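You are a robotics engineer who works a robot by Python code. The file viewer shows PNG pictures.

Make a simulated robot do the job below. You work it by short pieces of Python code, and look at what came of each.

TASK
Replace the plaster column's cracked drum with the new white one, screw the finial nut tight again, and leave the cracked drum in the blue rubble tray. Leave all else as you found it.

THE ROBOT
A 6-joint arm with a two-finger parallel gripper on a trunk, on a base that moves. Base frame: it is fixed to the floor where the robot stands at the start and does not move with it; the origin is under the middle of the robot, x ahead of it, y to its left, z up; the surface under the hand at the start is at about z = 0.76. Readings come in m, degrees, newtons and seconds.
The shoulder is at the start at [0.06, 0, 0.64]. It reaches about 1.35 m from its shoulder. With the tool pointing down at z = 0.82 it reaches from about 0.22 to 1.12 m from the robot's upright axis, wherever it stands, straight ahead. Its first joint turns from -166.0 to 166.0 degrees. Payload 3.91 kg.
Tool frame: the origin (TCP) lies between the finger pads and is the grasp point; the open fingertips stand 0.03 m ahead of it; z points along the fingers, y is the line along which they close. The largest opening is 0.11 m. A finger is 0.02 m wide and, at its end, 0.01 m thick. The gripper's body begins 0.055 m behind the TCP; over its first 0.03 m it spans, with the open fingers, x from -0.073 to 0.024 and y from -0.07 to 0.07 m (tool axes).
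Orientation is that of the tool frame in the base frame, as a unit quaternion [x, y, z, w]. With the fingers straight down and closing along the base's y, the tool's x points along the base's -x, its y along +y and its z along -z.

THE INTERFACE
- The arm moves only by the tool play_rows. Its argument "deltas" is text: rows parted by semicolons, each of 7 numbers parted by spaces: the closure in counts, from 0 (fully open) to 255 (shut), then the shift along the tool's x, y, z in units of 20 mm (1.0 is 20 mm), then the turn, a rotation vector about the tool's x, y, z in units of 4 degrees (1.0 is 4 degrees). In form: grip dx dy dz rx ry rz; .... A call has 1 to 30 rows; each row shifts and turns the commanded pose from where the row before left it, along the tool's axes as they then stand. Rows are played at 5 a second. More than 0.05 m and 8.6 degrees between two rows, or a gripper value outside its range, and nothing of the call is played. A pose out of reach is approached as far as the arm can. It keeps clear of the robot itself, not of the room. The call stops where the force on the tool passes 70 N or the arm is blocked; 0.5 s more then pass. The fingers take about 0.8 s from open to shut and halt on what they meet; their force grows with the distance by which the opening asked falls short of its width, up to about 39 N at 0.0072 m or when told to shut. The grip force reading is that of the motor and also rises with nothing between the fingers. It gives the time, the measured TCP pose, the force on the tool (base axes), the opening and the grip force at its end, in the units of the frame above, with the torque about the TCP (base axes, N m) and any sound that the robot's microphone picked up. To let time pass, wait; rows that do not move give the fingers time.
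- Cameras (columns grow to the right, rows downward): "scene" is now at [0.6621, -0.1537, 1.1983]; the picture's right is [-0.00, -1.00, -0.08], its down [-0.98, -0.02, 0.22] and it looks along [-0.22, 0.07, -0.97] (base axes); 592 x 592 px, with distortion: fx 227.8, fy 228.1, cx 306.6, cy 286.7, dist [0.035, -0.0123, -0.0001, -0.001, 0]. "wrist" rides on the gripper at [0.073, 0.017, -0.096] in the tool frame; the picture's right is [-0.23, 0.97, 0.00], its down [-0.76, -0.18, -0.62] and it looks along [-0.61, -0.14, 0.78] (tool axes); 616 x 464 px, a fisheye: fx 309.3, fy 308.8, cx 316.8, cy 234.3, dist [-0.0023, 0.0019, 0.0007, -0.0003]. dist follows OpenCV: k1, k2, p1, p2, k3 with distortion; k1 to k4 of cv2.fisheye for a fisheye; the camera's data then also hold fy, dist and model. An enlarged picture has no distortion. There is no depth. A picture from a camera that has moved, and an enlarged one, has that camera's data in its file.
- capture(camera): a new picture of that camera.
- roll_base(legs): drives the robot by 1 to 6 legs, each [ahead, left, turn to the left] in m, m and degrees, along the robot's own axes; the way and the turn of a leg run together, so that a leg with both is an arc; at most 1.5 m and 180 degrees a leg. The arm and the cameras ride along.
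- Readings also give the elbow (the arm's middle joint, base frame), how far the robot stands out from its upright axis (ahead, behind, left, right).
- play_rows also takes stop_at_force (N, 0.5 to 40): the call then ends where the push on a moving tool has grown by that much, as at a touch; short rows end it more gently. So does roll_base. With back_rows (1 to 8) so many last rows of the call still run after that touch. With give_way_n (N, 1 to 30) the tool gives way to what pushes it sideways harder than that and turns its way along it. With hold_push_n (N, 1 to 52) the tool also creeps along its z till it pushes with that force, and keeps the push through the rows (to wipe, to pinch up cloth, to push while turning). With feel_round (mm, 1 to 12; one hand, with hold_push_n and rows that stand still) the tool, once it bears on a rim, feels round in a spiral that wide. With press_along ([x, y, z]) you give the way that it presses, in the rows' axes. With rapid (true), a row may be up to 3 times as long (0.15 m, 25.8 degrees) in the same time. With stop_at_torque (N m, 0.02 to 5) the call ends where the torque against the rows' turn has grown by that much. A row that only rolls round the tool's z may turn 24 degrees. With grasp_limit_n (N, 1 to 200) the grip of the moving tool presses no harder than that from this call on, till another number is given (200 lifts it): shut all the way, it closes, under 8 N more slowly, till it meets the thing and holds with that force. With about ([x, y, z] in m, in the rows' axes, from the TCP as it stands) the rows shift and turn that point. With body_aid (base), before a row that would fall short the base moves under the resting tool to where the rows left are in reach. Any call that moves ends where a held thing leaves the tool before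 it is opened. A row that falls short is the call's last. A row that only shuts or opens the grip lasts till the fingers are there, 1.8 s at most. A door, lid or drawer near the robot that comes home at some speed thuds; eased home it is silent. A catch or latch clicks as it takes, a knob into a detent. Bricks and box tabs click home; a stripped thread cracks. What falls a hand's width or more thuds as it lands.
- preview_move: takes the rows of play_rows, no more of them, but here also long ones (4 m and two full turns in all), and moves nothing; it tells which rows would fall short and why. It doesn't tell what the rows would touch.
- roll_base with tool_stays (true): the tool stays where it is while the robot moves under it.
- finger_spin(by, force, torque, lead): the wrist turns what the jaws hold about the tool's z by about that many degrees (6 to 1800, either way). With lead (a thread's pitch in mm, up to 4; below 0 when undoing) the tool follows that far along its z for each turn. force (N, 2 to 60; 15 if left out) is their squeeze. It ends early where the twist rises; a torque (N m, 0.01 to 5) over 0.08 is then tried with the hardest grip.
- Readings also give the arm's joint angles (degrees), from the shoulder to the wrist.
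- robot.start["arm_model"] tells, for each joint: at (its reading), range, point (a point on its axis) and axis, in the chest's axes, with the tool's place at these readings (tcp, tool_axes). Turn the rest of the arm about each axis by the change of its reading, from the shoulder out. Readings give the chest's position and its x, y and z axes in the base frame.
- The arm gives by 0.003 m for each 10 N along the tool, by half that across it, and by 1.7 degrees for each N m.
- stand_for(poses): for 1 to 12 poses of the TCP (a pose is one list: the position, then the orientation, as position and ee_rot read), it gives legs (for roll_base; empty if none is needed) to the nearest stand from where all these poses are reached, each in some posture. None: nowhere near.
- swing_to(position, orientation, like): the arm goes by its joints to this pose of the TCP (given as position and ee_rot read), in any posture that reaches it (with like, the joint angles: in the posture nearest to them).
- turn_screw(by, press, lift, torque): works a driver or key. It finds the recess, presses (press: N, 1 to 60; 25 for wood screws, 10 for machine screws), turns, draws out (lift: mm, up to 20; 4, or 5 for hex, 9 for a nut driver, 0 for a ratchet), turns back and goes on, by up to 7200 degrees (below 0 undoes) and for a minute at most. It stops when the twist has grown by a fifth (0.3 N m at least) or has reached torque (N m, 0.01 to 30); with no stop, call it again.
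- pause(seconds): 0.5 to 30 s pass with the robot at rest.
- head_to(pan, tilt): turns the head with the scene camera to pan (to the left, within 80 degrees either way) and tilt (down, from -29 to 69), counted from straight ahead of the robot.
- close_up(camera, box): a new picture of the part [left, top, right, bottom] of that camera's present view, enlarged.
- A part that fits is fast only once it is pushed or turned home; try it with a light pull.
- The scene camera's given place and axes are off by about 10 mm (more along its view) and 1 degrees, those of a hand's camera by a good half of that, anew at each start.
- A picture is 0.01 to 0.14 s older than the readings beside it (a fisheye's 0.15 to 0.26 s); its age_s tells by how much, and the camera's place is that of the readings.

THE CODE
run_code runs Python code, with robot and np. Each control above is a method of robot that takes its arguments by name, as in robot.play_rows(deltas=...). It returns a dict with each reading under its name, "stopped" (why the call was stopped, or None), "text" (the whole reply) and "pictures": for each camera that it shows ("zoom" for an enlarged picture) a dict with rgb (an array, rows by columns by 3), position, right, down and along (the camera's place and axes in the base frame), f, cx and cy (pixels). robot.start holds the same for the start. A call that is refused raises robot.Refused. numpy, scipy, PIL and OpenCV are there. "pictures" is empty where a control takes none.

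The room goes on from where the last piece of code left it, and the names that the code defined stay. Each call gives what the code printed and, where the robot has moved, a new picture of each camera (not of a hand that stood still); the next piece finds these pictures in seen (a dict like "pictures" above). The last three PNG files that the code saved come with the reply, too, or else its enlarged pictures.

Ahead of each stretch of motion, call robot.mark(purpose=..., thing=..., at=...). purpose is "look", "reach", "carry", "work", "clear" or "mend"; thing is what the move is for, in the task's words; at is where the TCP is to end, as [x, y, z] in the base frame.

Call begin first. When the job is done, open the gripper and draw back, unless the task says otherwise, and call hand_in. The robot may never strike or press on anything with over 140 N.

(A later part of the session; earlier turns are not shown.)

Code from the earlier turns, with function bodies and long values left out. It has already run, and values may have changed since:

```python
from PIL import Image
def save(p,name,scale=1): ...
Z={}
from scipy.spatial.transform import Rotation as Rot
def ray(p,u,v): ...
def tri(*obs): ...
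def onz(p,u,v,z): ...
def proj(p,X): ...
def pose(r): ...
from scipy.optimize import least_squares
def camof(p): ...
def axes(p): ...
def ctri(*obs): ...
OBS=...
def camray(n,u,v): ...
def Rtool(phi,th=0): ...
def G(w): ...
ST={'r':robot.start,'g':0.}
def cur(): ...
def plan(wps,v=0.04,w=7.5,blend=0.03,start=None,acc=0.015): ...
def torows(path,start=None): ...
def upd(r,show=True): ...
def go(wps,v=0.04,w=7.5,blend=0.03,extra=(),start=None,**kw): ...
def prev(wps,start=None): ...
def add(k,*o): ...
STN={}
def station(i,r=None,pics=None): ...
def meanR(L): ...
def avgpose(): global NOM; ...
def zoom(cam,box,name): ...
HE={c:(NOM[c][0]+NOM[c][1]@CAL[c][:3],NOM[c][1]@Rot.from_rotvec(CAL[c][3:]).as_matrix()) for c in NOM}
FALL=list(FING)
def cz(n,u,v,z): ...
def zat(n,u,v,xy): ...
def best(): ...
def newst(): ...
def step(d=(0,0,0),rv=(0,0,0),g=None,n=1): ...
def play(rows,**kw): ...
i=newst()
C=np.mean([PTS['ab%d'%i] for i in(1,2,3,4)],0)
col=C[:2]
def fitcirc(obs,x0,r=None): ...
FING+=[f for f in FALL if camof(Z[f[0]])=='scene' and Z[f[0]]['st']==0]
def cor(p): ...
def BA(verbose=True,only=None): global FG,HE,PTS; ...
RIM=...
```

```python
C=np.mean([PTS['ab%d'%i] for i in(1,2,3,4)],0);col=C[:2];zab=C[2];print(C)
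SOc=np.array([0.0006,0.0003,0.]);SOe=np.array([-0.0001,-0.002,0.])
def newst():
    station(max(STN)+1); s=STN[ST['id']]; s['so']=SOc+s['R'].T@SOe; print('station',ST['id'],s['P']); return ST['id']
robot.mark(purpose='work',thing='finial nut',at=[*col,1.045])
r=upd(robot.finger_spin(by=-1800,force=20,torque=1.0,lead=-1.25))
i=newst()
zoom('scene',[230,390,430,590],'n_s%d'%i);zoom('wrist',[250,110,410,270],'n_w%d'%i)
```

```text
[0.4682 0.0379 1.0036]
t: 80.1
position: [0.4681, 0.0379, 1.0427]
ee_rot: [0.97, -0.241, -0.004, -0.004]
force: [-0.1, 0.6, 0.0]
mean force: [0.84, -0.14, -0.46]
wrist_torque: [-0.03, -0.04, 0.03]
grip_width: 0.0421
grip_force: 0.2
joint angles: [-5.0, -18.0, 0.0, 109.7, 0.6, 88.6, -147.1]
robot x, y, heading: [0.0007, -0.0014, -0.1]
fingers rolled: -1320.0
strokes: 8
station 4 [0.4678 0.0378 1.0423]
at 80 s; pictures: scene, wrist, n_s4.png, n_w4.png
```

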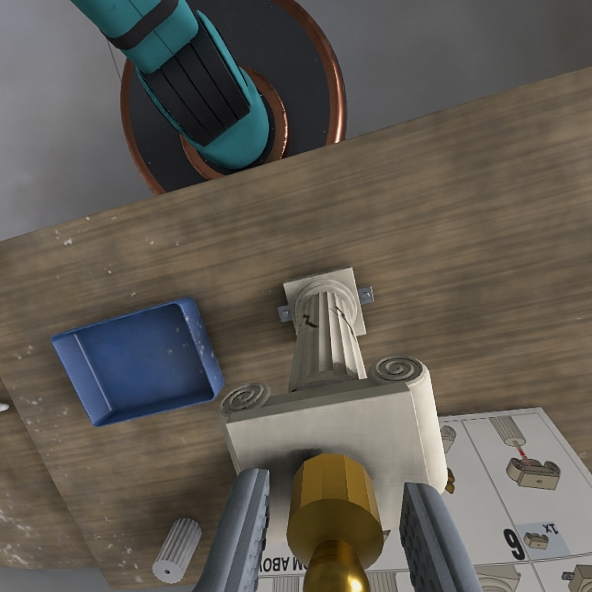

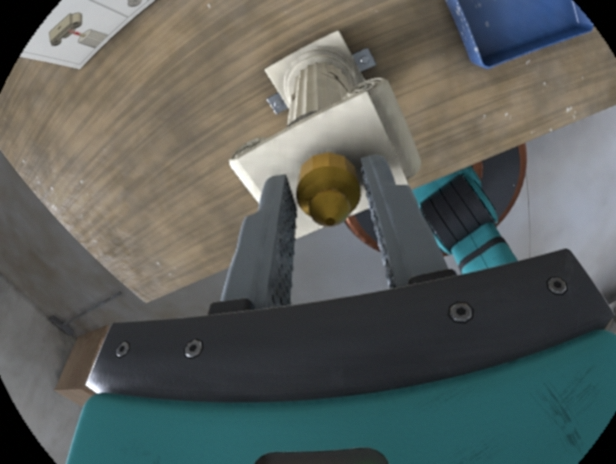

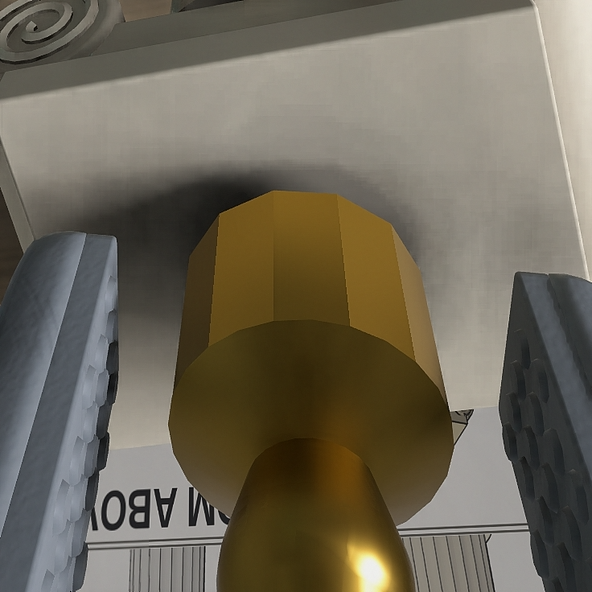

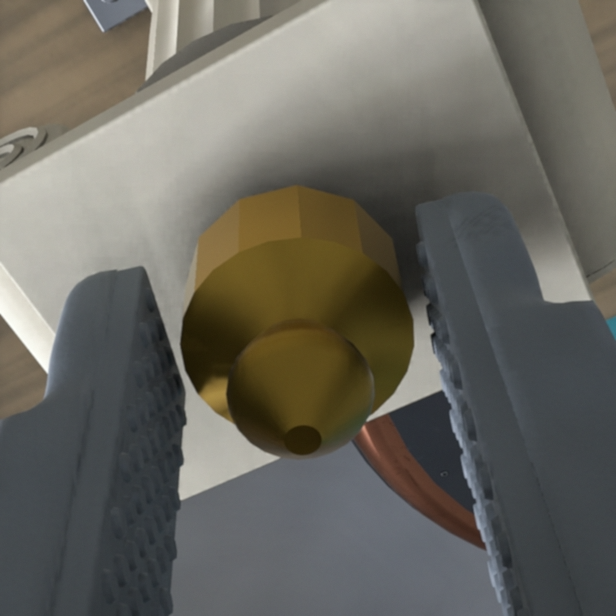

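```python
print(r['stopped'])
robot.mark(purpose='work',thing='finial nut',at=[*col,1.047])
r=upd(robot.finger_spin(by=-1260,force=20,torque=1.0,lead=-1.25));print(r['stopped'])
i=newst()
zoom('scene',[230,390,430,590],'n_s%d'%i);zoom('wrist',[250,110,410,270],'n_w%d'%i)
```

```text
None
t: 120.3
position: [0.4685, 0.0359, 1.049]
ee_rot: [0.973, -0.231, -0.007, -0.006]
force: [-0.8, 0.0, -0.9]
wrist_torque: [-0.03, 0.0, -0.01]
grip_width: 0.027
grip_force: 39.2
joint angles: [-4.8, -17.8, 0.0, 108.9, 0.8, 89.5, -148.6]
robot x, y, heading: [0.0007, -0.0014, -0.1]
fingers rolled: -540.0
strokes: 6
stopped: it has come off its thread and is still held
it has come off its thread and is still held
station 5 [0.4687 0.0365 1.0484]
at 120 s; pictures: scene, wrist, n_s5.png, n_w5.png
```

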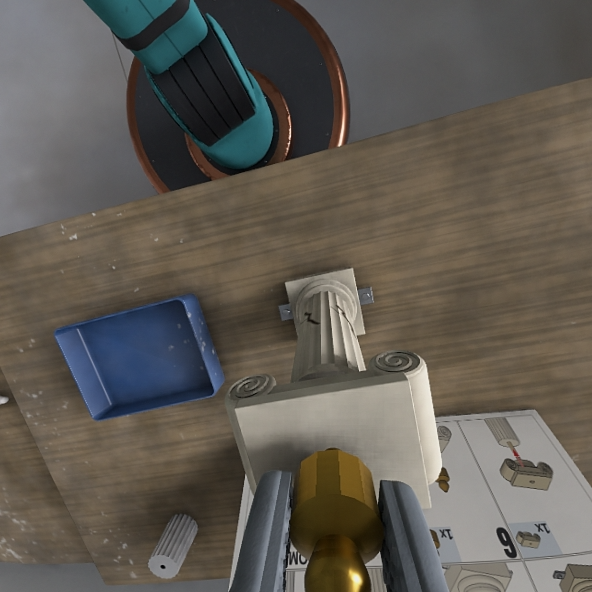

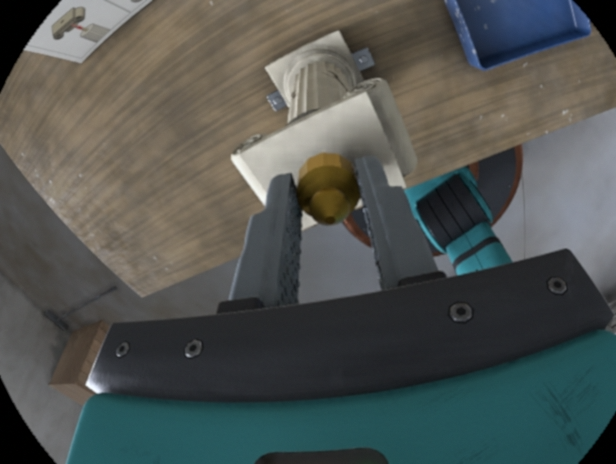

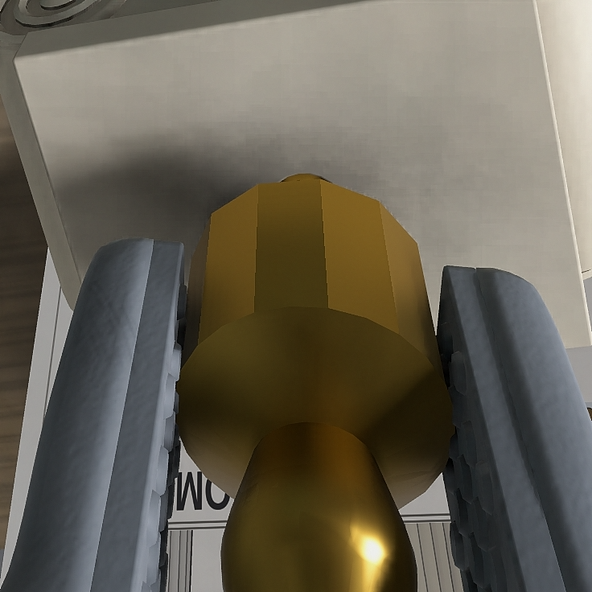

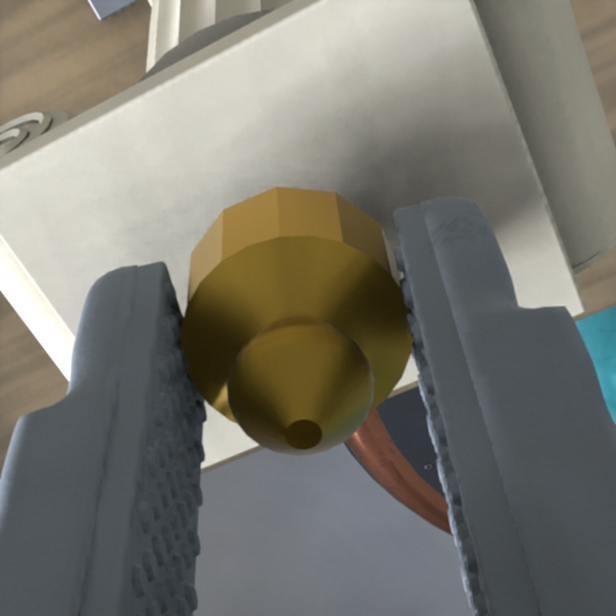

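```python
print(r['stands out'],r['position'])
RIM['t5']=[('n_w5',279,238),('n_w5',342,242),('n_w5',224,257),('n_w5',184,330),('n_s5',255,311),('n_s5',328,308),('n_s5',199,341),('n_s5',394,333),('n_s5',436,378)]
RIM['b5']=[('n_w5',277,186),('n_w5',337,192),('n_w5',224,208),('n_w5',383,226),('n_s5',259,183),('n_s5',321,180),('n_s5',211,212),('n_s5',379,203),('n_s5',417,245)]
P,R=best()
for k in('t5','b5'):
    x,e=fitcirc(RIM[k],[*col,1.02,0.0137],0.0139);print(k,x,R.T@(x[:3]-P),e)
print('table edge',[cz('S5',u,v,0.76) for u,v in[(0,236),(300,157),(591,78)]])
print('sheet bl',cz('S5',535,410,0.762),PTS['shbr'])
from PIL import ImageDraw
def overlay(n,pts,name,scale=1.5):
    p=cor(n);im=Image.fromarray(p['rgb'].astype(np.uint8));im=im.resize((int(im.width*scale),int(im.height*scale)),Image.LANCZOS);d=ImageDraw.Draw(im)
    for X in pts:
        u,v=(proj(p,X)+0.5)*scale-0.5;d.ellipse([u-1.2,v-1.2,u+1.2,v+1.2],fill='red')
    im.save(name)
def circ(c,z,r,n=24): return [np.array([c[0]+r*np.cos(a),c[1]+r*np.sin(a),z]) for a in np.linspace(0,2*np.pi,n,endpoint=False)]
spots=dict(nut=(0.385,0.24),cap=(0.50,0.33),drum=(0.505,0.21))
overlay('S5',circ(spots['nut'],0.76,0.014)+circ(spots['cap'],0.76,0.05)+circ(spots['drum'],0.76,0.025),'o.png')
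zoom('scene',[268,260,388,380],'shaft_s5');zoom('wrist',[260,20,380,140],'shaft_w5')
```

```text
[0.553, 0.305, 0.305, 0.305] [0.4685, 0.0359, 1.049]
t5 [0.4683 0.0364 1.0273] [-0.      0.0004  0.0211] [-0.1559 -0.1549  0.3213 -0.0247  0.0274 -0.0371  0.108  -0.0027 -0.1153]
b5 [0.4682 0.0368 1.0133] [-0.      0.0001  0.0351] [-0.0071 -0.0356  0.0826 -0.0379  0.0738 -0.1412  0.1829 -0.1026  0.1777]
table edge [array([ 0.175 , -0.3536,  0.76  ]), array([0.2773, 0.0902, 0.76  ]), array([0.3545, 0.4241, 0.76  ])]
sheet bl [0.7365 0.2455 0.762 ] [ 0.6114 -0.1578  0.7652]
at 120 s; pictures: o.png, shaft_s5.png, shaft_w5.png
```

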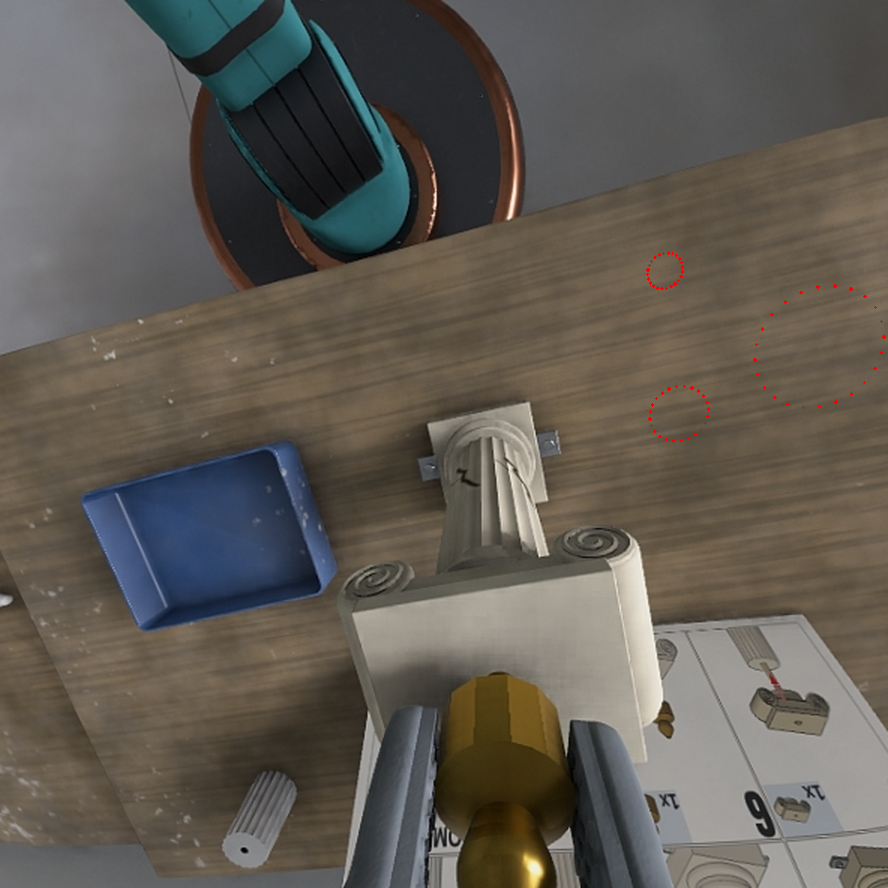

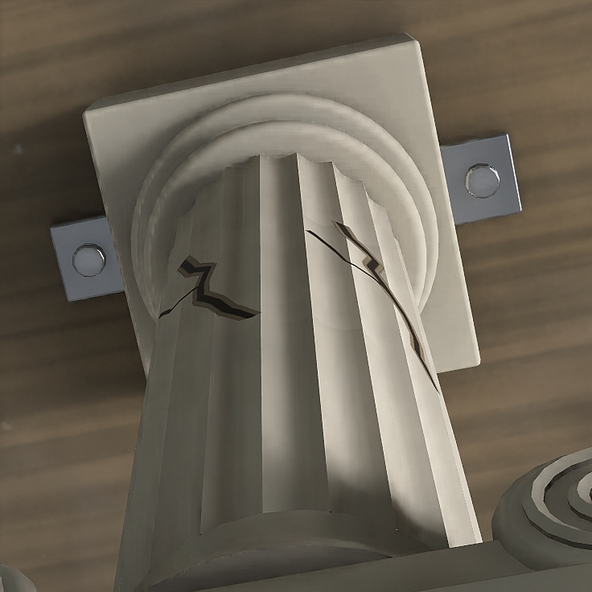

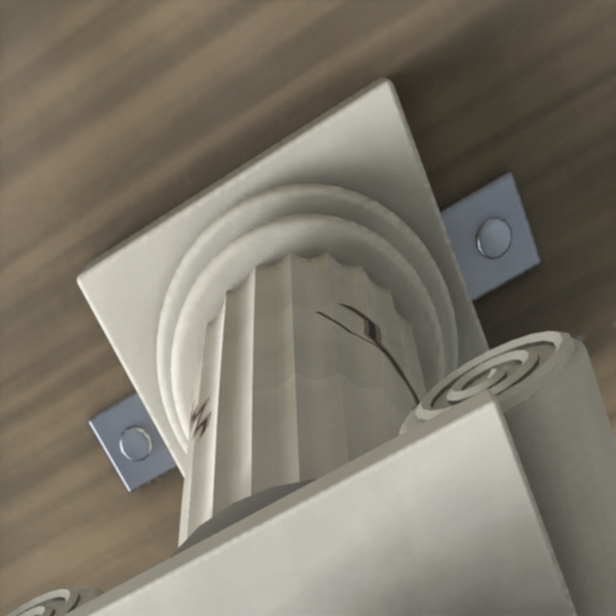

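```python
U=np.array([np.cos(np.radians(77.3)),np.sin(np.radians(77.3))]);Wd=np.array([U[1],-U[0]])
spots=dict(nut=col+0.195*U-0.07*Wd,cap=col+0.29*U,drum=col+0.175*U+0.03*Wd)
ST['g']=255;Rn=Rtool(257.3);P,R=best()
robot.mark(purpose='carry',thing='finial nut',at=[*spots['nut'],0.796])
r=go([([*P[:2],1.08],R,None),([*(P[:2]+0.07*U-0.02*Wd),1.08],Rtool(310),None),([*spots['nut'],1.0],Rtool(275),None),([*spots['nut'],0.805],Rn,None)],start=(P,R),blend=0.025)
i=newst();print(best())
```

```text
16 rows; stopped: None miss mm [0.0838 2.4053 1.    ]
t: 123.9
position: [0.4429, 0.2459, 0.806]
ee_rot: [-0.626, 0.78, 0.0, -0.002]
force: [0.5, -0.4, 0.5]
wrist_torque: [-0.01, 0.02, -0.02]
grip_width: 0.027
grip_force: 38.5
joint angles: [-32.9, -9.3, 0.0, 127.7, -0.1, 61.8, -44.4]
joints allow a turn about the tool's z of: [210.0, -120.0]
robot x, y, heading: [0.0007, -0.0014, -0.1]
station 6 [0.4423 0.2461 0.8065]
(array([0.4423, 0.2461, 0.8065]), array([[-0.2173, -0.9761, -0.0032],
       [-0.9761,  0.2173, -0.0035],
       [ 0.0041,  0.0024, -1.    ]]))
at 124 s; pictures: scene, wrist
```

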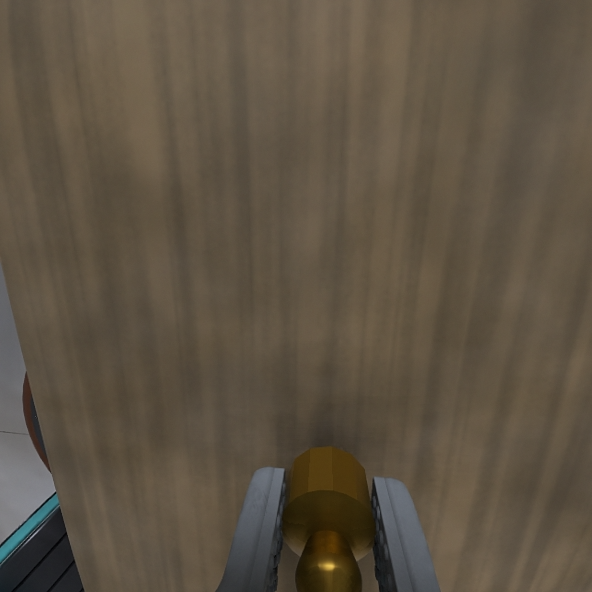

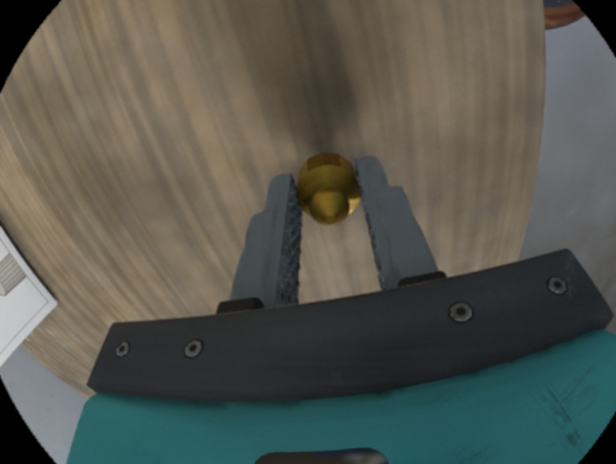

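```python
r=play(step((0,0,0.018),n=9),stop_at_force=3)
i=newst()
```

```text
stopped: stopped in row 8: the force on the tool changed by as much as was asked; the commanded pose now lies on the row's line, as far along as the tool got
t: 125.9
position: [0.4432, 0.2455, 0.7933]
ee_rot: [-0.626, 0.78, 0.001, -0.002]
force: [-0.4, 0.2, -0.4]
wrist_torque: [0.01, 0.03, -0.01]
grip_width: 0.027
grip_force: 39.4
joint angles: [-32.7, -8.8, 0.0, 128.5, -0.1, 60.4, -44.8]
joints allow a turn about the tool's z of: [210.0, -120.0]
robot x, y, heading: [0.0007, -0.0014, -0.1]
stopped in row 8: the force on the tool changed by as much as was asked; the commanded pose now lies on the row's line, as far along as the tool got
station 7 [0.4427 0.2448 0.7943]
at 126 s; pictures: scene, wrist
```

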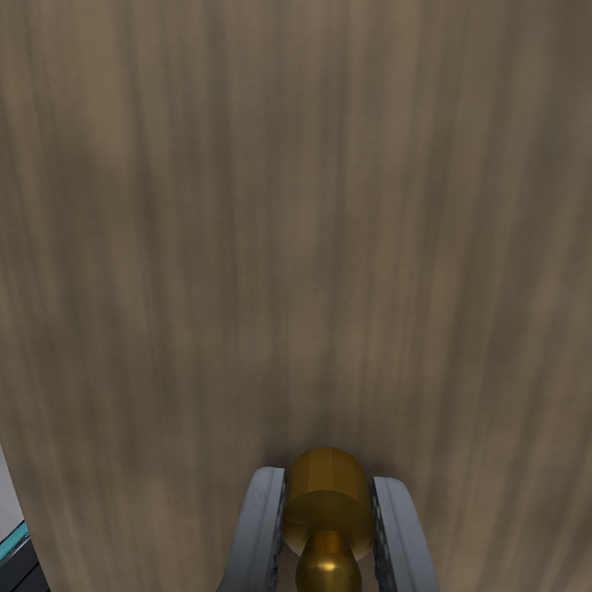

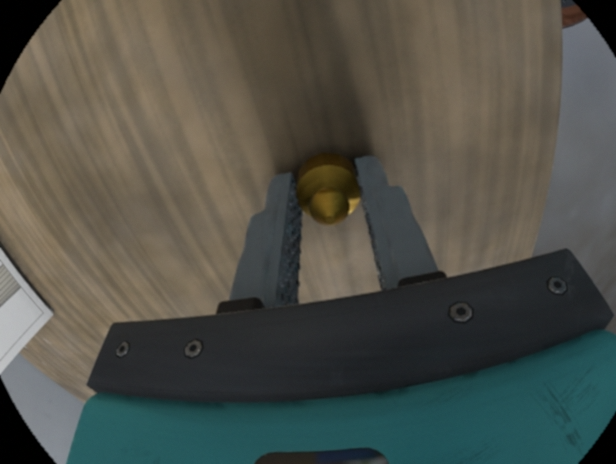

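```python
NUT=best();ZT=0.759
P,R=best()
robot.mark(purpose='clear',thing='finial nut',at=[*P[:2],0.86])
play(step(g=G(0.045)))
robot.mark(purpose='reach',thing='capital',at=[*col,1.06])
r=go([([*P[:2],0.85],Rn,None),([*P[:2],1.0],Rn,G(0.06)),([*(col+0.08*U),1.085],Rn,G(0.075)),([*col,1.085],Rn,None),([*col,1.058],Rn,None)],start=(P,Rn),blend=0.025)
CMD=(np.array([*col,1.058]),Rn)
i=newst()
def zat3(cam,X,half,name):
    p=cor(('S' if cam=='scene' else 'W')+str(ST['id']));u,v=proj(p,X);return zoom(cam,[u-half,v-half,u+half,v+half],name)
zat3('scene',[*col,1.004],95,'c_s%d'%i);zat3('wrist',[*col,1.004],80,'c_w%d'%i);zat3('scene',[*col,1.008],40,'rod_s%d'%i)
```

```text
stopped: None
t: 126.4
position: [0.4434, 0.2437, 0.7944]
ee_rot: [-0.626, 0.78, 0.0, -0.003]
force: [0.7, -0.8, 0.0]
mean force: [-0.09, -0.01, 0.25]
wrist_torque: [-0.02, -0.03, -0.02]
grip_width: 0.0447
grip_force: 0.2
joint angles: [-32.8, -8.7, 0.0, 128.5, -0.1, 60.4, -44.7]
joints allow a turn about the tool's z of: [210.0, -120.0]
robot x, y, heading: [0.0007, -0.0014, -0.1]
15 rows; stopped: None miss mm [-0.5336 -0.9762  0.7   ]
t: 129.9
position: [0.4677, 0.0369, 1.0587]
ee_rot: [-0.626, 0.78, 0.002, -0.003]
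force: [0.3, 0.9, 0.3]
wrist_torque: [0.02, -0.02, 0.01]
grip_width: 0.0747
grip_force: 0.1
joint angles: [-5.2, -17.8, 0.0, 107.8, 0.0, 90.3, -72.4]
joints allow a turn about the tool's z of: [240.0, -100.0]
robot x, y, heading: [0.0007, -0.0014, -0.1]
station 8 [0.4685 0.0371 1.0588]
at 130 s; pictures: scene, wrist, c_s8.png, c_w8.png, rod_s8.png
```

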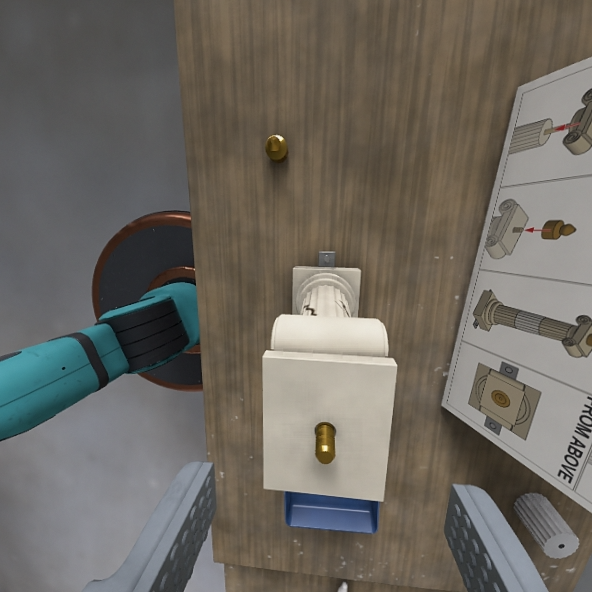

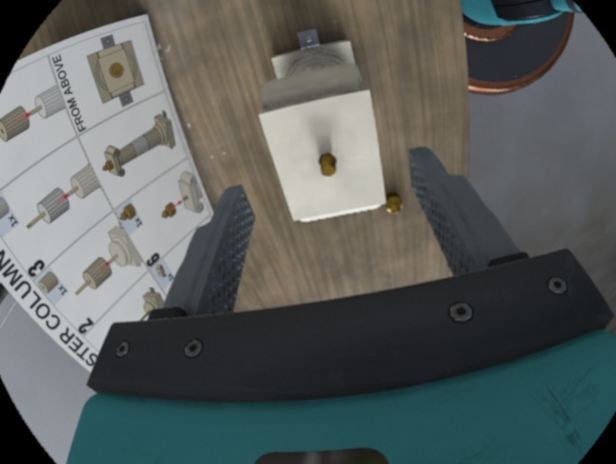

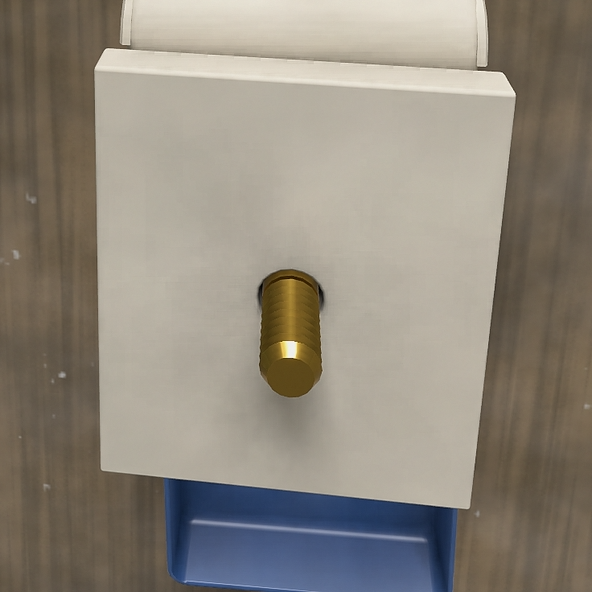

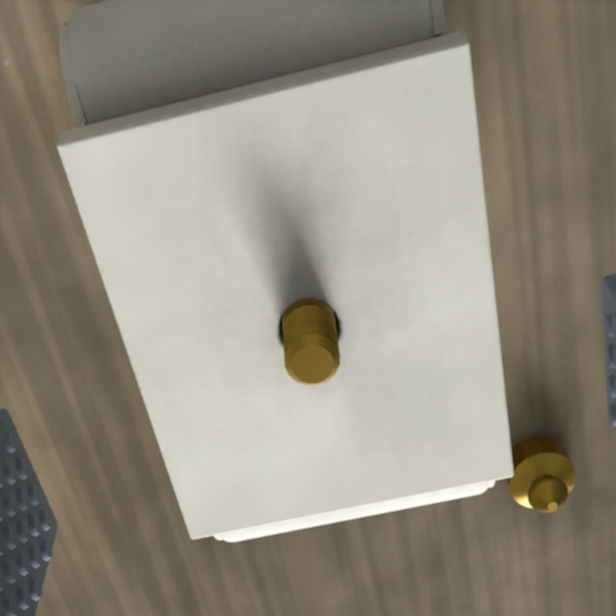

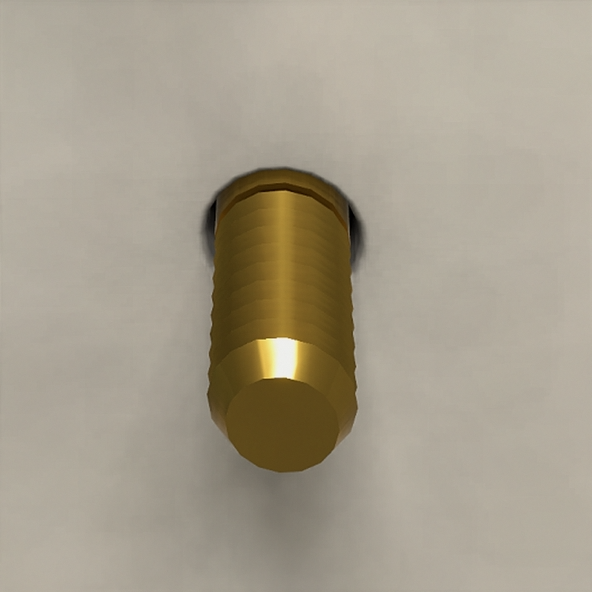

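```python
add('rod',('rod_s8',282,424),('c_w8',313,364))
add('cb1',('c_w8',58,147),('c_s8',470,508));add('cb2',('c_w8',191,539),('c_s8',515,97));add('cb3',('c_w8',468,43),('c_s8',101,470));add('cb4',('c_w8',513,475),('c_s8',95,69))
add('screwR',('W8',308.5,39.5));add('screwL',('S8',327,259.5));add('shbr',('S8',441.5,405.5),('W8',148,15));add('ndhole',('S8',561.5,546.5))
BA(only=['rod','cb1','cb2','cb3','cb4','ab1','ab2','ab3','ab4','tip','screwR','screwL','ndhole'])
rod=PTS['rod'];print('tip dia',np.linalg.norm(cz('rod_s8',225,420,rod[2])-cz('rod_s8',339,427,rod[2])),'rod dia',np.linalg.norm(cz('rod_s8',207,395,rod[2]-0.002)-cz('rod_s8',357,402,rod[2]-0.002)))
e=PTS['cb2']-PTS['cb1']+PTS['cb4']-PTS['cb3'];print('cap yaw',np.degrees(np.arctan2(e[1],e[0])))
print('abacus bottom',zat('c_s8',105,48,PTS['cb4'][:2]))
P,R=best();print(R.T@(rod-P))
def oncyl(n,u,v,c,rad):
    o,d=ray(cor(n),u,v);a=d[:2]@d[:2];b=(o[:2]-c[:2])@d[:2];cc=(o[:2]-c[:2])@(o[:2]-c[:2])-rad**2;t=(-b-np.sqrt(b*b-a*cc))/a;X=o+t*d
    return X[2].round(4),np.degrees(np.arctan2(X[1]-c[1],X[0]-c[0])).round(1)
print('shaft foot',oncyl('shaft_s5',260,155,col,0.025),oncyl('shaft_s5',298,153,col,0.025),'seam',oncyl('shaft_w5',297,374,col,0.025),'cracks',[oncyl('base_s',*uv,col,0.025) for uv in[(291,307),(209,460),(150,385)]])
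```

```text
scene [ 0.0037  0.0033 -0.0094  0.0258  0.0082 -0.0154] +- [0.0009 0.0011 0.0014 0.0013 0.0012 0.0014] [-0.0851  0.0039 -0.0319]
wrist [-0.0051  0.0025  0.0067  0.0019  0.0012  0.007 ] +- [0.0002 0.0006 0.0009 0.0014 0.0012 0.0013] [ 0.068   0.0105 -0.093 ]
fg [-0.0005  0.0007 -0.    ] 
stations [0, 1, 2, 3, 8] 
 [[-0.1  0.3 -0.5  0.5 -1.2  1.   0.4 -1.8 -0.4]
 [-0.7  0.2 -0.3 -0.1 -0.5  0.3 -1.7  0.7 -0.5]
 [ 0.6  0.4  0.2 -0.   1.8 -1.1 -1.6  0.1 -0.3]
 [-0.1 -0.5  0.5  0.   0.4 -0.4  2.4  0.5 -0.4]
 [ 0.2 -0.4  0.1 -0.6 -0.3  0.1  0.7  0.   1.4]]
ndhole [ 0.7341 -0.3642  0.8147] sd [0.0012 0.0015 0.002 ] [0.  0.2 0.3 0.5 0.2]
ab1 [ 0.4877 -0.0007  1.0036] sd [0.0004 0.0004 0.0011] [1.7 0.8 0.4 0.7 0.5 0.4 1.4 1.1]
ab2 [0.5024 0.0645 1.0036] sd [0.0004 0.0004 0.0011] [0.4 0.4 0.4 0.5 0.5 0.4]
ab3 [0.4338 0.0114 1.0032] sd [0.0004 0.0004 0.0011] [0.3 0.8 0.9 0.5 1. ]
ab4 [0.4486 0.0769 1.0034] sd [0.0004 0.0005 0.0011] [0.6 0.1 0.3 0.4 0.7 0.7 0.6 1.6]
tip [0.4681 0.0381 1.0364] sd [0.0004 0.0004 0.0011] [0.4 0.3 0.4 0.4 0.5]
screwR [ 0.4557 -0.018   0.7652] sd [0.0006 0.0006 0.0021] [0.2 0.3 0.7 0.1 1.2 0.4]
screwL [0.4813 0.0944 0.7665] sd [0.0006 0.0007 0.002 ] [1.1 0.5 1.2 0.5 0.1]
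rod [0.4678 0.0382 1.0133] sd [0.0006 0.0007 0.0016] [0.2 0.3]
cb1 [ 0.4877 -0.0009  1.0012] sd [0.0007 0.0006 0.0016] [0.3 0.4]
cb2 [0.5027 0.0649 1.0012] sd [0.0007 0.0008 0.0016] [0.3 0.2]
cb3 [0.433  0.0114 1.0011] sd [0.0006 0.0007 0.0017] [0.1 0.1]
cb4 [0.4481 0.0775 1.0009] sd [0.0006 0.0009 0.0016] [0.3 0.2]
fing [1.  1.  0.5 0.5 0.3 0.3 1.1 2.6 0.7 0.4 0.3 1.1 0.8 0.3 1.1 1.  0.4 0.3 0.7 2.3 0.1 0.1 0.6 1.1 0.5]
tip dia 0.006053930837631003 rod dia 0.008148082688615587
cap yaw 77.19063688643917
abacus bottom (np.float64(0.994886064503877), np.float64(0.00019623193165670748))
[-0.0013  0.0008  0.0457]
shaft foot (np.float64(0.7911), np.float64(169.8)) (np.float64(0.7912), np.float64(146.9)) seam (np.float64(0.9161), np.float64(-32.4)) cracks [(np.float64(0.8602), np.float64(-53.9)), (np.float64(0.9156), np.float64(-87.3)), (np.float64(0.9174), np.float64(-30.3))]
at 130 s; pictures: none, as the robot has not moved
```

```python
for j in(1,2,3,4): OBS['ab%d'%j]+=OBS.pop('cb%d'%j)
BA(only=['rod','ab1','ab2','ab3','ab4']);rod=PTS['rod'];col=rod[:2].copy();P,R=best();print(R.T@(rod-P))
def goc(wps,**kw):
    global CMD
    r=go(wps,start=CMD,**kw)
    if not r['stopped']: CMD=(np.array(wps[-1][0],float),wps[-1][1])
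    return r
robot.mark(purpose='reach',thing='capital',at=[*col,1.0155])
goc([([*(col+[0,0.0005]),1.0155],Rn,G(0.068))],v=0.02)
r=play(step(g=255)*1,grasp_limit_n=28)
i=newst();CAPG=best()
zat3('scene',[*col,1.004],110,'c_s%d'%i);zat3('wrist',[*col,1.004],110,'c_w%d'%i)
```

```text
scene [ 0.0037  0.0037 -0.0095  0.0261  0.0081 -0.0155] +- [0.0009 0.0011 0.0013 0.0013 0.0012 0.0014] [-0.0848  0.0039 -0.032 ]
wrist [-0.0052  0.0025  0.0067  0.0018  0.0014  0.0071] +- [0.0002 0.0006 0.0009 0.0013 0.0012 0.0013] [ 0.068   0.0104 -0.0929]
fg [-0.0005  0.0007 -0.0001] 
stations [0, 1, 2, 3, 8] 
 [[-0.1  0.2 -0.6  0.2 -1.1  1.   0.1 -1.8 -0.3]
 [-0.8  0.1 -0.4 -0.1 -0.6  0.2 -2.1  0.7 -0.4]
 [ 0.5  0.3 -0.  -0.   1.7 -1.1 -2.   0.1 -0.2]
 [-0.2 -0.6  0.3 -0.1  0.3 -0.4  2.   0.5 -0.2]
 [ 0.6 -0.   0.7 -0.3 -0.2  0.4  2.1  0.1  0.9]]
ab1 [ 0.4876 -0.0008  1.0034] sd [0.0004 0.0004 0.0011] [1.5 0.7 0.3 0.6 0.5 0.7 1.4 1.2 0.2 0.7]
ab2 [0.5024 0.0644 1.0035] sd [0.0004 0.0004 0.0011] [0.5 0.4 0.2 0.3 0.8 0.5 0.8 0.1]
ab3 [0.4337 0.0113 1.0031] sd [0.0004 0.0004 0.0011] [0.1 0.8 0.5 0.6 1.3 0.6 0.6]
ab4 [0.4485 0.0768 1.0032] sd [0.0004 0.0004 0.0011] [0.6 0.2 0.3 0.3 0.7 0.7 0.3 1.7 0.8 0.2]
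rod [0.468  0.0379 1.0153] sd [0.0004 0.0004 0.0011] [0.1 0.2]
fing [1.  1.  0.5 0.5 0.3 0.3 1.1 2.6 0.7 0.4 0.3 1.1 0.7 0.3 1.1 1.  0.4 0.3 0.7 2.3 0.1 0.  0.5 1.  0.6]
[-0.0006  0.0009  0.0442]
4 rows; stopped: None miss mm [ 0.214  -0.7604 -1.3   ]
t: 131.2
position: [0.4682, 0.0376, 1.0142]
ee_rot: [-0.626, 0.78, 0.001, -0.004]
force: [0.5, 0.1, 0.6]
wrist_torque: [0.03, 0.03, 0.0]
grip_width: 0.0689
grip_force: 0.1
joint angles: [-5.4, -18.1, 0.0, 112.5, -0.1, 85.7, -72.2]
joints allow a turn about the tool's z of: [240.0, -100.0]
robot x, y, heading: [0.0007, -0.0014, -0.1]
stopped: None
t: 132.5
position: [0.4681, 0.0374, 1.0143]
ee_rot: [-0.627, 0.779, 0.004, -0.001]
force: [0.5, -0.2, 0.1]
mean force: [-0.17, 0.17, 0.13]
wrist_torque: [-0.01, 0.01, 0.0]
grip_width: 0.0557
grip_force: 23.0
joint angles: [-5.2, -18.1, 0.0, 112.6, 0.3, 85.7, -72.5]
joints allow a turn about the tool's z of: [240.0, -100.0]
robot x, y, heading: [0.0007, -0.0014, -0.1]
station 9 [0.4678 0.0376 1.0151]
Traceback (most recent call last):
  File "code28", line 12, in <module>
    zat3('scene',[*col,1.004],110,'c_s%d'%i);zat3('wrist',[*col,1.004],110,'c_w%d'%i)
    ~~~~^^^^^^^^^^^^^^^^^^^^^^^^^^^^^^^^^^^^
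  File "code26", line 10, in zat3
    p=cor(('S' if cam=='scene' else 'W')+str(ST['id']));u,v=proj(p,X);return zoom(cam,[u-half,v-half,u+half,v+half],name)
                                                                             ~~~~^^^^^^^^^^^^^^^^^^^^^^^^^^^^^^^^^^^^^^^^
  File "code13", line 18, in zoom
    r=robot.close_up(camera=cam,box=[int(round(b)) for b in box]); p=dict(r['pictures']['zoom'],st=ST['id']); Z[name]=p; save(p,name+'.png'); return p
Refused: 688 is not a number from 0 to 592
at 133 s; pictures: scene, wrist
```

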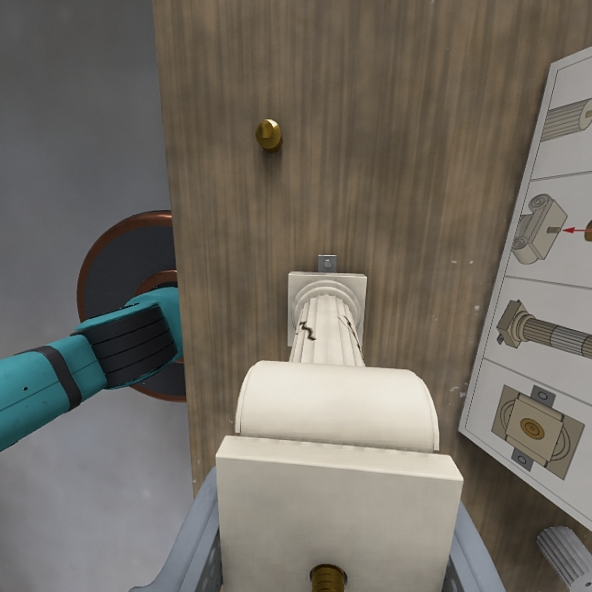

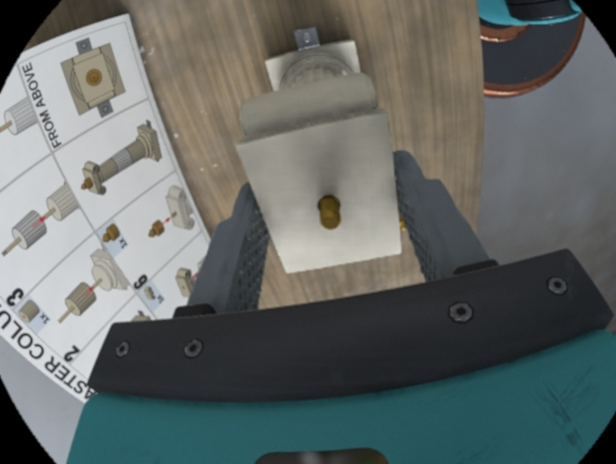

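```python
def zat3(cam,X,half,name):
    p=cor(('S' if cam=='scene' else 'W')+str(ST['id']));u,v=proj(p,X);H,Wi=p['rgb'].shape[:2]
    u=np.clip(u,half,Wi-half);v=np.clip(v,half,H-half);return zoom(cam,[u-half,v-half,u+half,v+half],name)
zat3('scene',[*col,1.004],130,'c_s9');zat3('wrist',[*col,1.004],110,'c_w9')
robot.mark(purpose='carry',thing='capital',at=[*spots['cap'],0.801])
x=CMD[0][:2]
r=goc([([*x,1.065],Rn,None,0.012),([*x,1.095],Rn,None),([*(col+0.13*U),1.095],Rn,None),([*spots['cap'],0.95],Rn,None),([*spots['cap'],0.813],Rn,None)],blend=0.025)
if not r['stopped']:
    r=play(step((0,0,0.022),n=11),stop_at_force=3)
i=newst()
```

```text
19 rows; stopped: None miss mm [-0.789  -1.5812  0.4   ]
t: 137.5
position: [0.5312, 0.3192, 0.8134]
ee_rot: [-0.626, 0.78, 0.001, -0.002]
force: [-1.1, -0.7, -1.3]
wrist_torque: [0.01, 0.0, -0.02]
grip_width: 0.0557
grip_force: 23.6
joint angles: [-34.2, 1.4, 0.0, 116.0, 0.1, 62.6, -43.4]
joints allow a turn about the tool's z of: [210.0, -130.0]
robot x, y, heading: [0.0007, -0.0014, -0.1]
stopped: stopped in row 8: the force on the tool changed by as much as was asked; the commanded pose now lies on the row's line, as far along as the tool got
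t: 139.5
position: [0.533, 0.3201, 0.8034]
ee_rot: [-0.626, 0.78, 0.0, -0.002]
force: [0.3, 0.7, -1.5]
wrist_torque: [0.0, 0.02, 0.01]
grip_width: 0.0557
grip_force: 23.0
joint angles: [-34.2, 1.8, 0.0, 116.7, 0.1, 61.5, -43.4]
joints allow a turn about the tool's z of: [210.0, -130.0]
robot x, y, heading: [0.0007, -0.0014, -0.1]
stopped in row 8: the force on the tool changed by as much as was asked; the commanded pose now lies on the row's line, as far along as the tool got
station 10 [0.5325 0.3205 0.803 ]
at 139 s; pictures: scene, wrist, c_s9.png, c_w9.png
```

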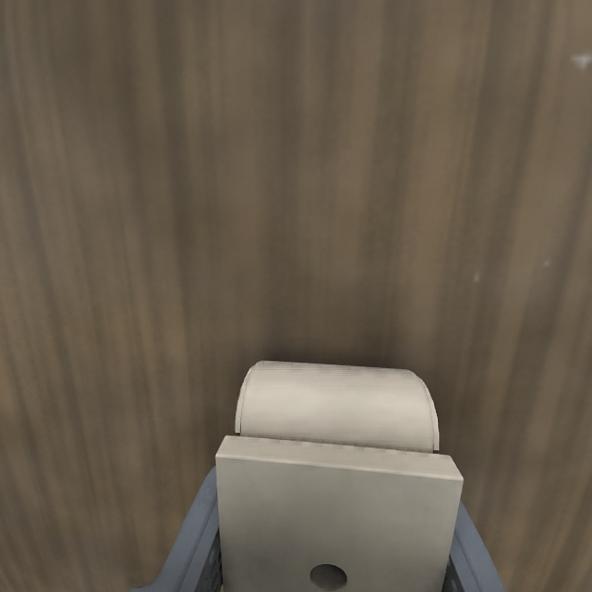

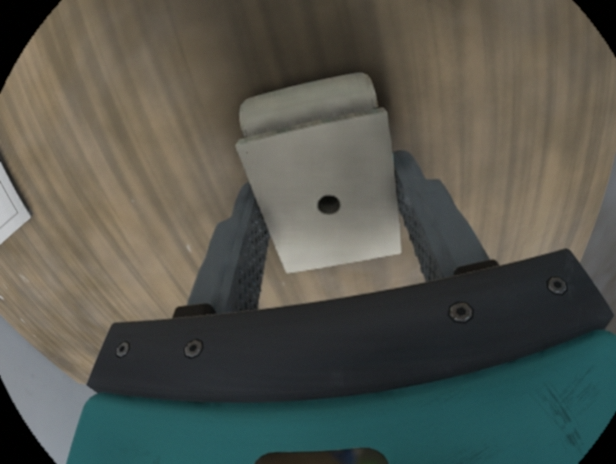

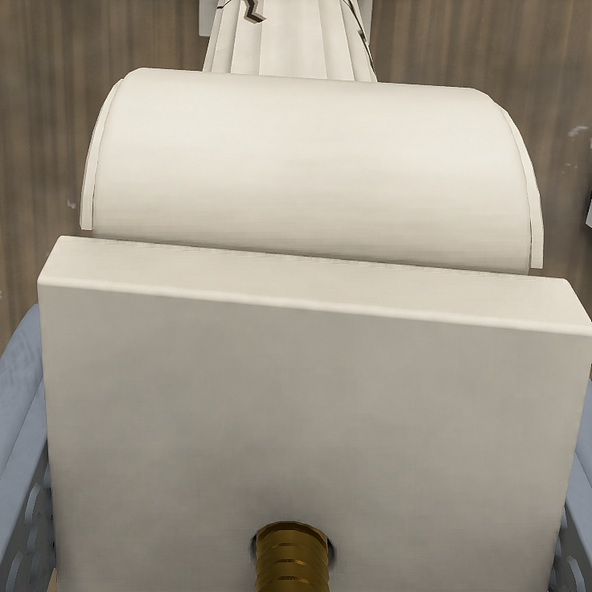

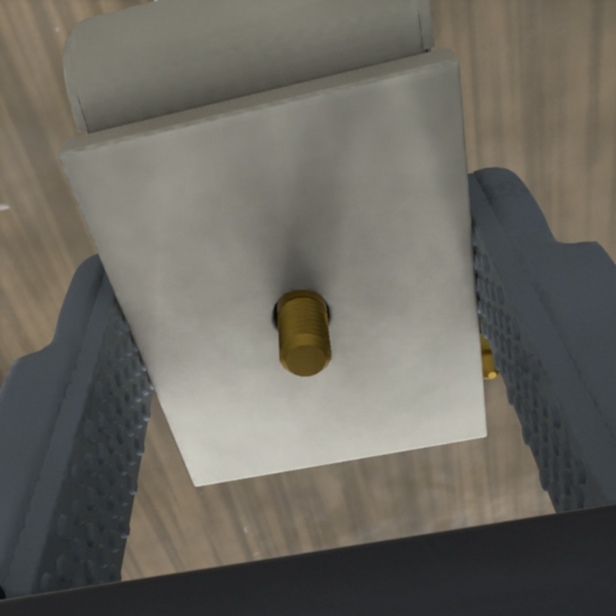

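```python
CAP=best();P,R=best()
robot.mark(purpose='clear',thing='capital',at=[*P[:2],0.86])
play(step(g=G(0.072)))
Rq=Rtool(212.3)
CMD=(np.array([*spots['cap'],P[2]]),Rn)
robot.mark(purpose='reach',thing='top drum',at=[*col,1.04])
r=goc([([*spots['cap'],0.87],Rn,None),([*spots['cap'],0.96],Rtool(248),None),([*(col+0.10*U),1.08],Rtool(220),None),([*col,1.08],Rq,None),([*col,1.04],Rq,None)],blend=0.025)
i=newst()
zat3('scene',[*col,0.985],100,'d_s%d'%i);zat3('wrist',[*col,0.98],70,'d_w%d'%i)
```

```text
stopped: None
t: 140.0
position: [0.5326, 0.3201, 0.8031]
ee_rot: [-0.626, 0.78, 0.0, -0.002]
force: [-0.8, 0.3, 0.7]
mean force: [0.36, 0.38, -0.45]
wrist_torque: [-0.01, 0.01, -0.04]
grip_width: 0.0719
grip_force: 0.0
joint angles: [-34.2, 1.9, 0.0, 116.7, 0.1, 61.5, -43.4]
joints allow a turn about the tool's z of: [210.0, -130.0]
robot x, y, heading: [0.0007, -0.0014, -0.1]
16 rows; stopped: None miss mm [-0.286   0.1396  0.1   ]
t: 144.6
position: [0.4677, 0.038, 1.0401]
ee_rot: [-0.28, 0.96, 0.0, -0.002]
force: [-0.4, 1.0, -0.1]
wrist_torque: [0.01, 0.01, 0.0]
grip_width: 0.0719
grip_force: 0.1
joint angles: [-5.4, -18.0, 0.0, 109.9, 0.0, 88.3, -27.2]
joints allow a turn about the tool's z of: [200.0, -140.0]
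robot x, y, heading: [0.0007, -0.0014, -0.1]
station 11 [0.4682 0.038  1.04  ]
at 145 s; pictures: scene, wrist, d_s11.png, d_w11.png
```

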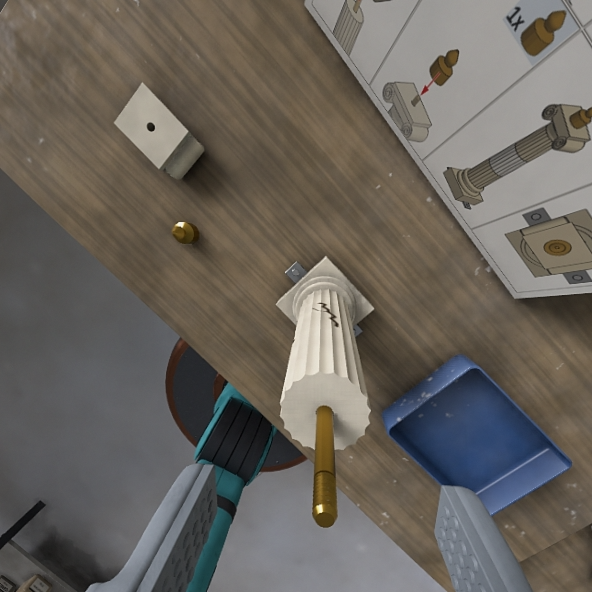

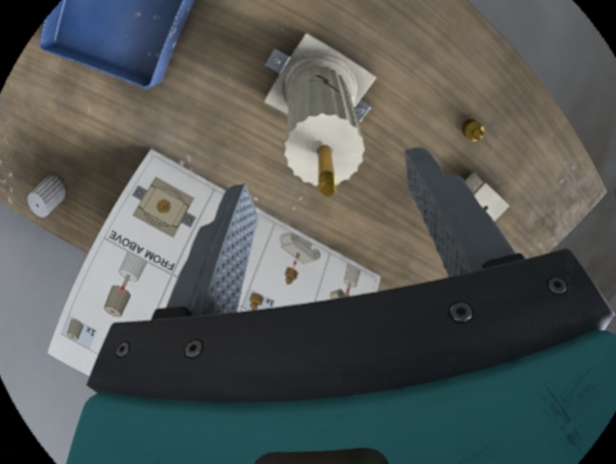

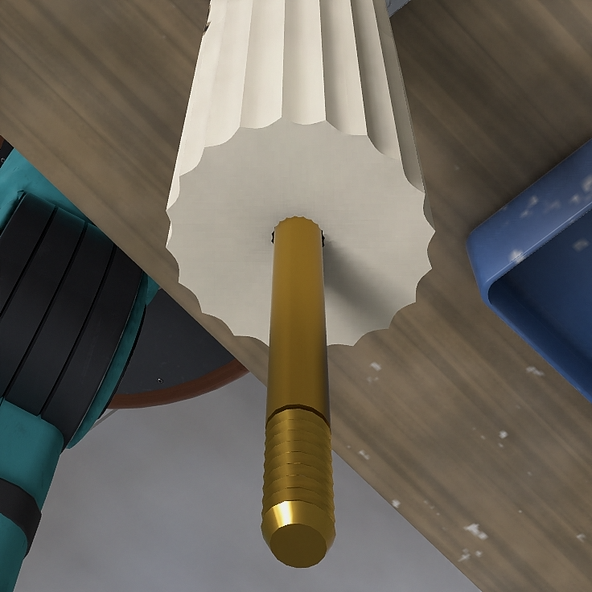

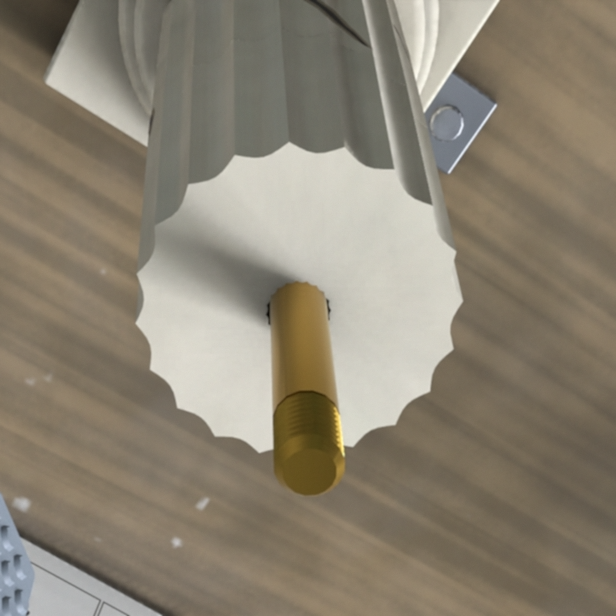

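```python
add('rod',('d_s11',298.5,546),('d_w11',311,470));add('screwL',('d_w11',447,124));add('shbr',('S11',514,298),('W11',151,149));add('ndhole',('W11',38.5,204.5))
add('caphole',('S11',151,127))
BA(only=['rod','screwL','shbr','ndhole']);rod=PTS['rod'];col=rod[:2].copy()
ob=[('d_w11',u,v) for u,v in[(289,141),(345,147),(395,169),(433,205),(456,251),(463,301),(454,349),(431,391),(397,425),(235,155),(189,184),(155,225),(137,273),(136,323),(150,369),(177,408),(215,437)]]+[('d_s11',u,v) for u,v in[(282,118),(326,120),(367,135),(402,162),(425,193),(435,231),(432,268),(417,302),(390,329),(240,126),(204,147),(178,176),(166,211),(166,248),(179,283),(202,314),(236,336)]]
x,e=fitcirc(ob,[*col,0.971,0.025]);print(x,np.abs(e).max())
def ridge(ob,x):
    a=np.array([np.degrees(np.arctan2(*(cz(n,u,v,x[2])[:2]-x[:2])[::-1])) for n,u,v in ob]);return np.degrees(np.angle(np.exp(1j*np.radians(a*20)).mean()))/20%18
print('ridge phase',ridge(ob,x),77.3%18);ZTOP=x[2]
P,R=best();print(R.T@(rod-P),R.T@(x[:3]-P))
```

```text
scene [ 0.004   0.0039 -0.0094  0.0262  0.0083 -0.0154] +- [0.0009 0.001  0.0013 0.0012 0.0011 0.0014] [-0.0847  0.0038 -0.0321]
wrist [-0.0053  0.0023  0.0067  0.0015  0.0012  0.007 ] +- [0.0002 0.0006 0.0009 0.0012 0.0012 0.0013] [ 0.068   0.0105 -0.0929]
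fg [-0.0005  0.0007 -0.0001] 
stations [0, 1, 2, 3, 8, 11] 
 [[-0.1  0.3 -0.6  0.2 -0.9  0.9 -0.  -1.6 -0.3]
 [-0.7 -0.  -0.4 -0.1 -0.6  0.2 -2.1  0.9 -0.4]
 [ 0.6  0.2 -0.   0.   1.7 -1.2 -2.1  0.3 -0.2]
 [-0.2 -0.5  0.3 -0.2  0.4 -0.4  1.9  0.6 -0.2]
 [ 0.6  0.1  0.7 -0.3 -0.   0.3  2.   0.3  0.9]
 [-0.2 -0.1 -0.  -0.  -0.5  0.   0.4 -0.9 -0. ]]
ndhole [ 0.7341 -0.3645  0.8144] sd [0.0012 0.0015 0.0019] [0.  0.2 0.4 0.5 0.5 1.1]
shbr [ 0.6112 -0.1578  0.7645] sd [0.001  0.0011 0.0024] [1.6 0.9 0.5 0.5 0.5 1.2 0.4 1.  0.4 0.5]
screwL [0.4812 0.0941 0.7661] sd [0.0005 0.0006 0.0019] [1.4 0.5 1.1 0.5 0.6 0.4]
rod [0.468  0.0379 1.0153] sd [0.0003 0.0003 0.0011] [0.1 0.4 0.  0.2]
fing [0.9 1.  0.5 0.5 0.3 0.3 1.1 2.6 0.7 0.4 0.3 1.1 0.7 0.3 1.1 1.1 0.5 0.3 0.7 2.3 0.1 0.1 0.6 1.1 0.6]
[0.4683 0.0379 0.9716 0.0228] 0.2559100014424692
ridge phase 5.215716950078753 5.299999999999997
[-0.     -0.0001  0.0247] [-0.0004 -0.0003  0.0684]
at 145 s; pictures: none, as the robot has not moved
```

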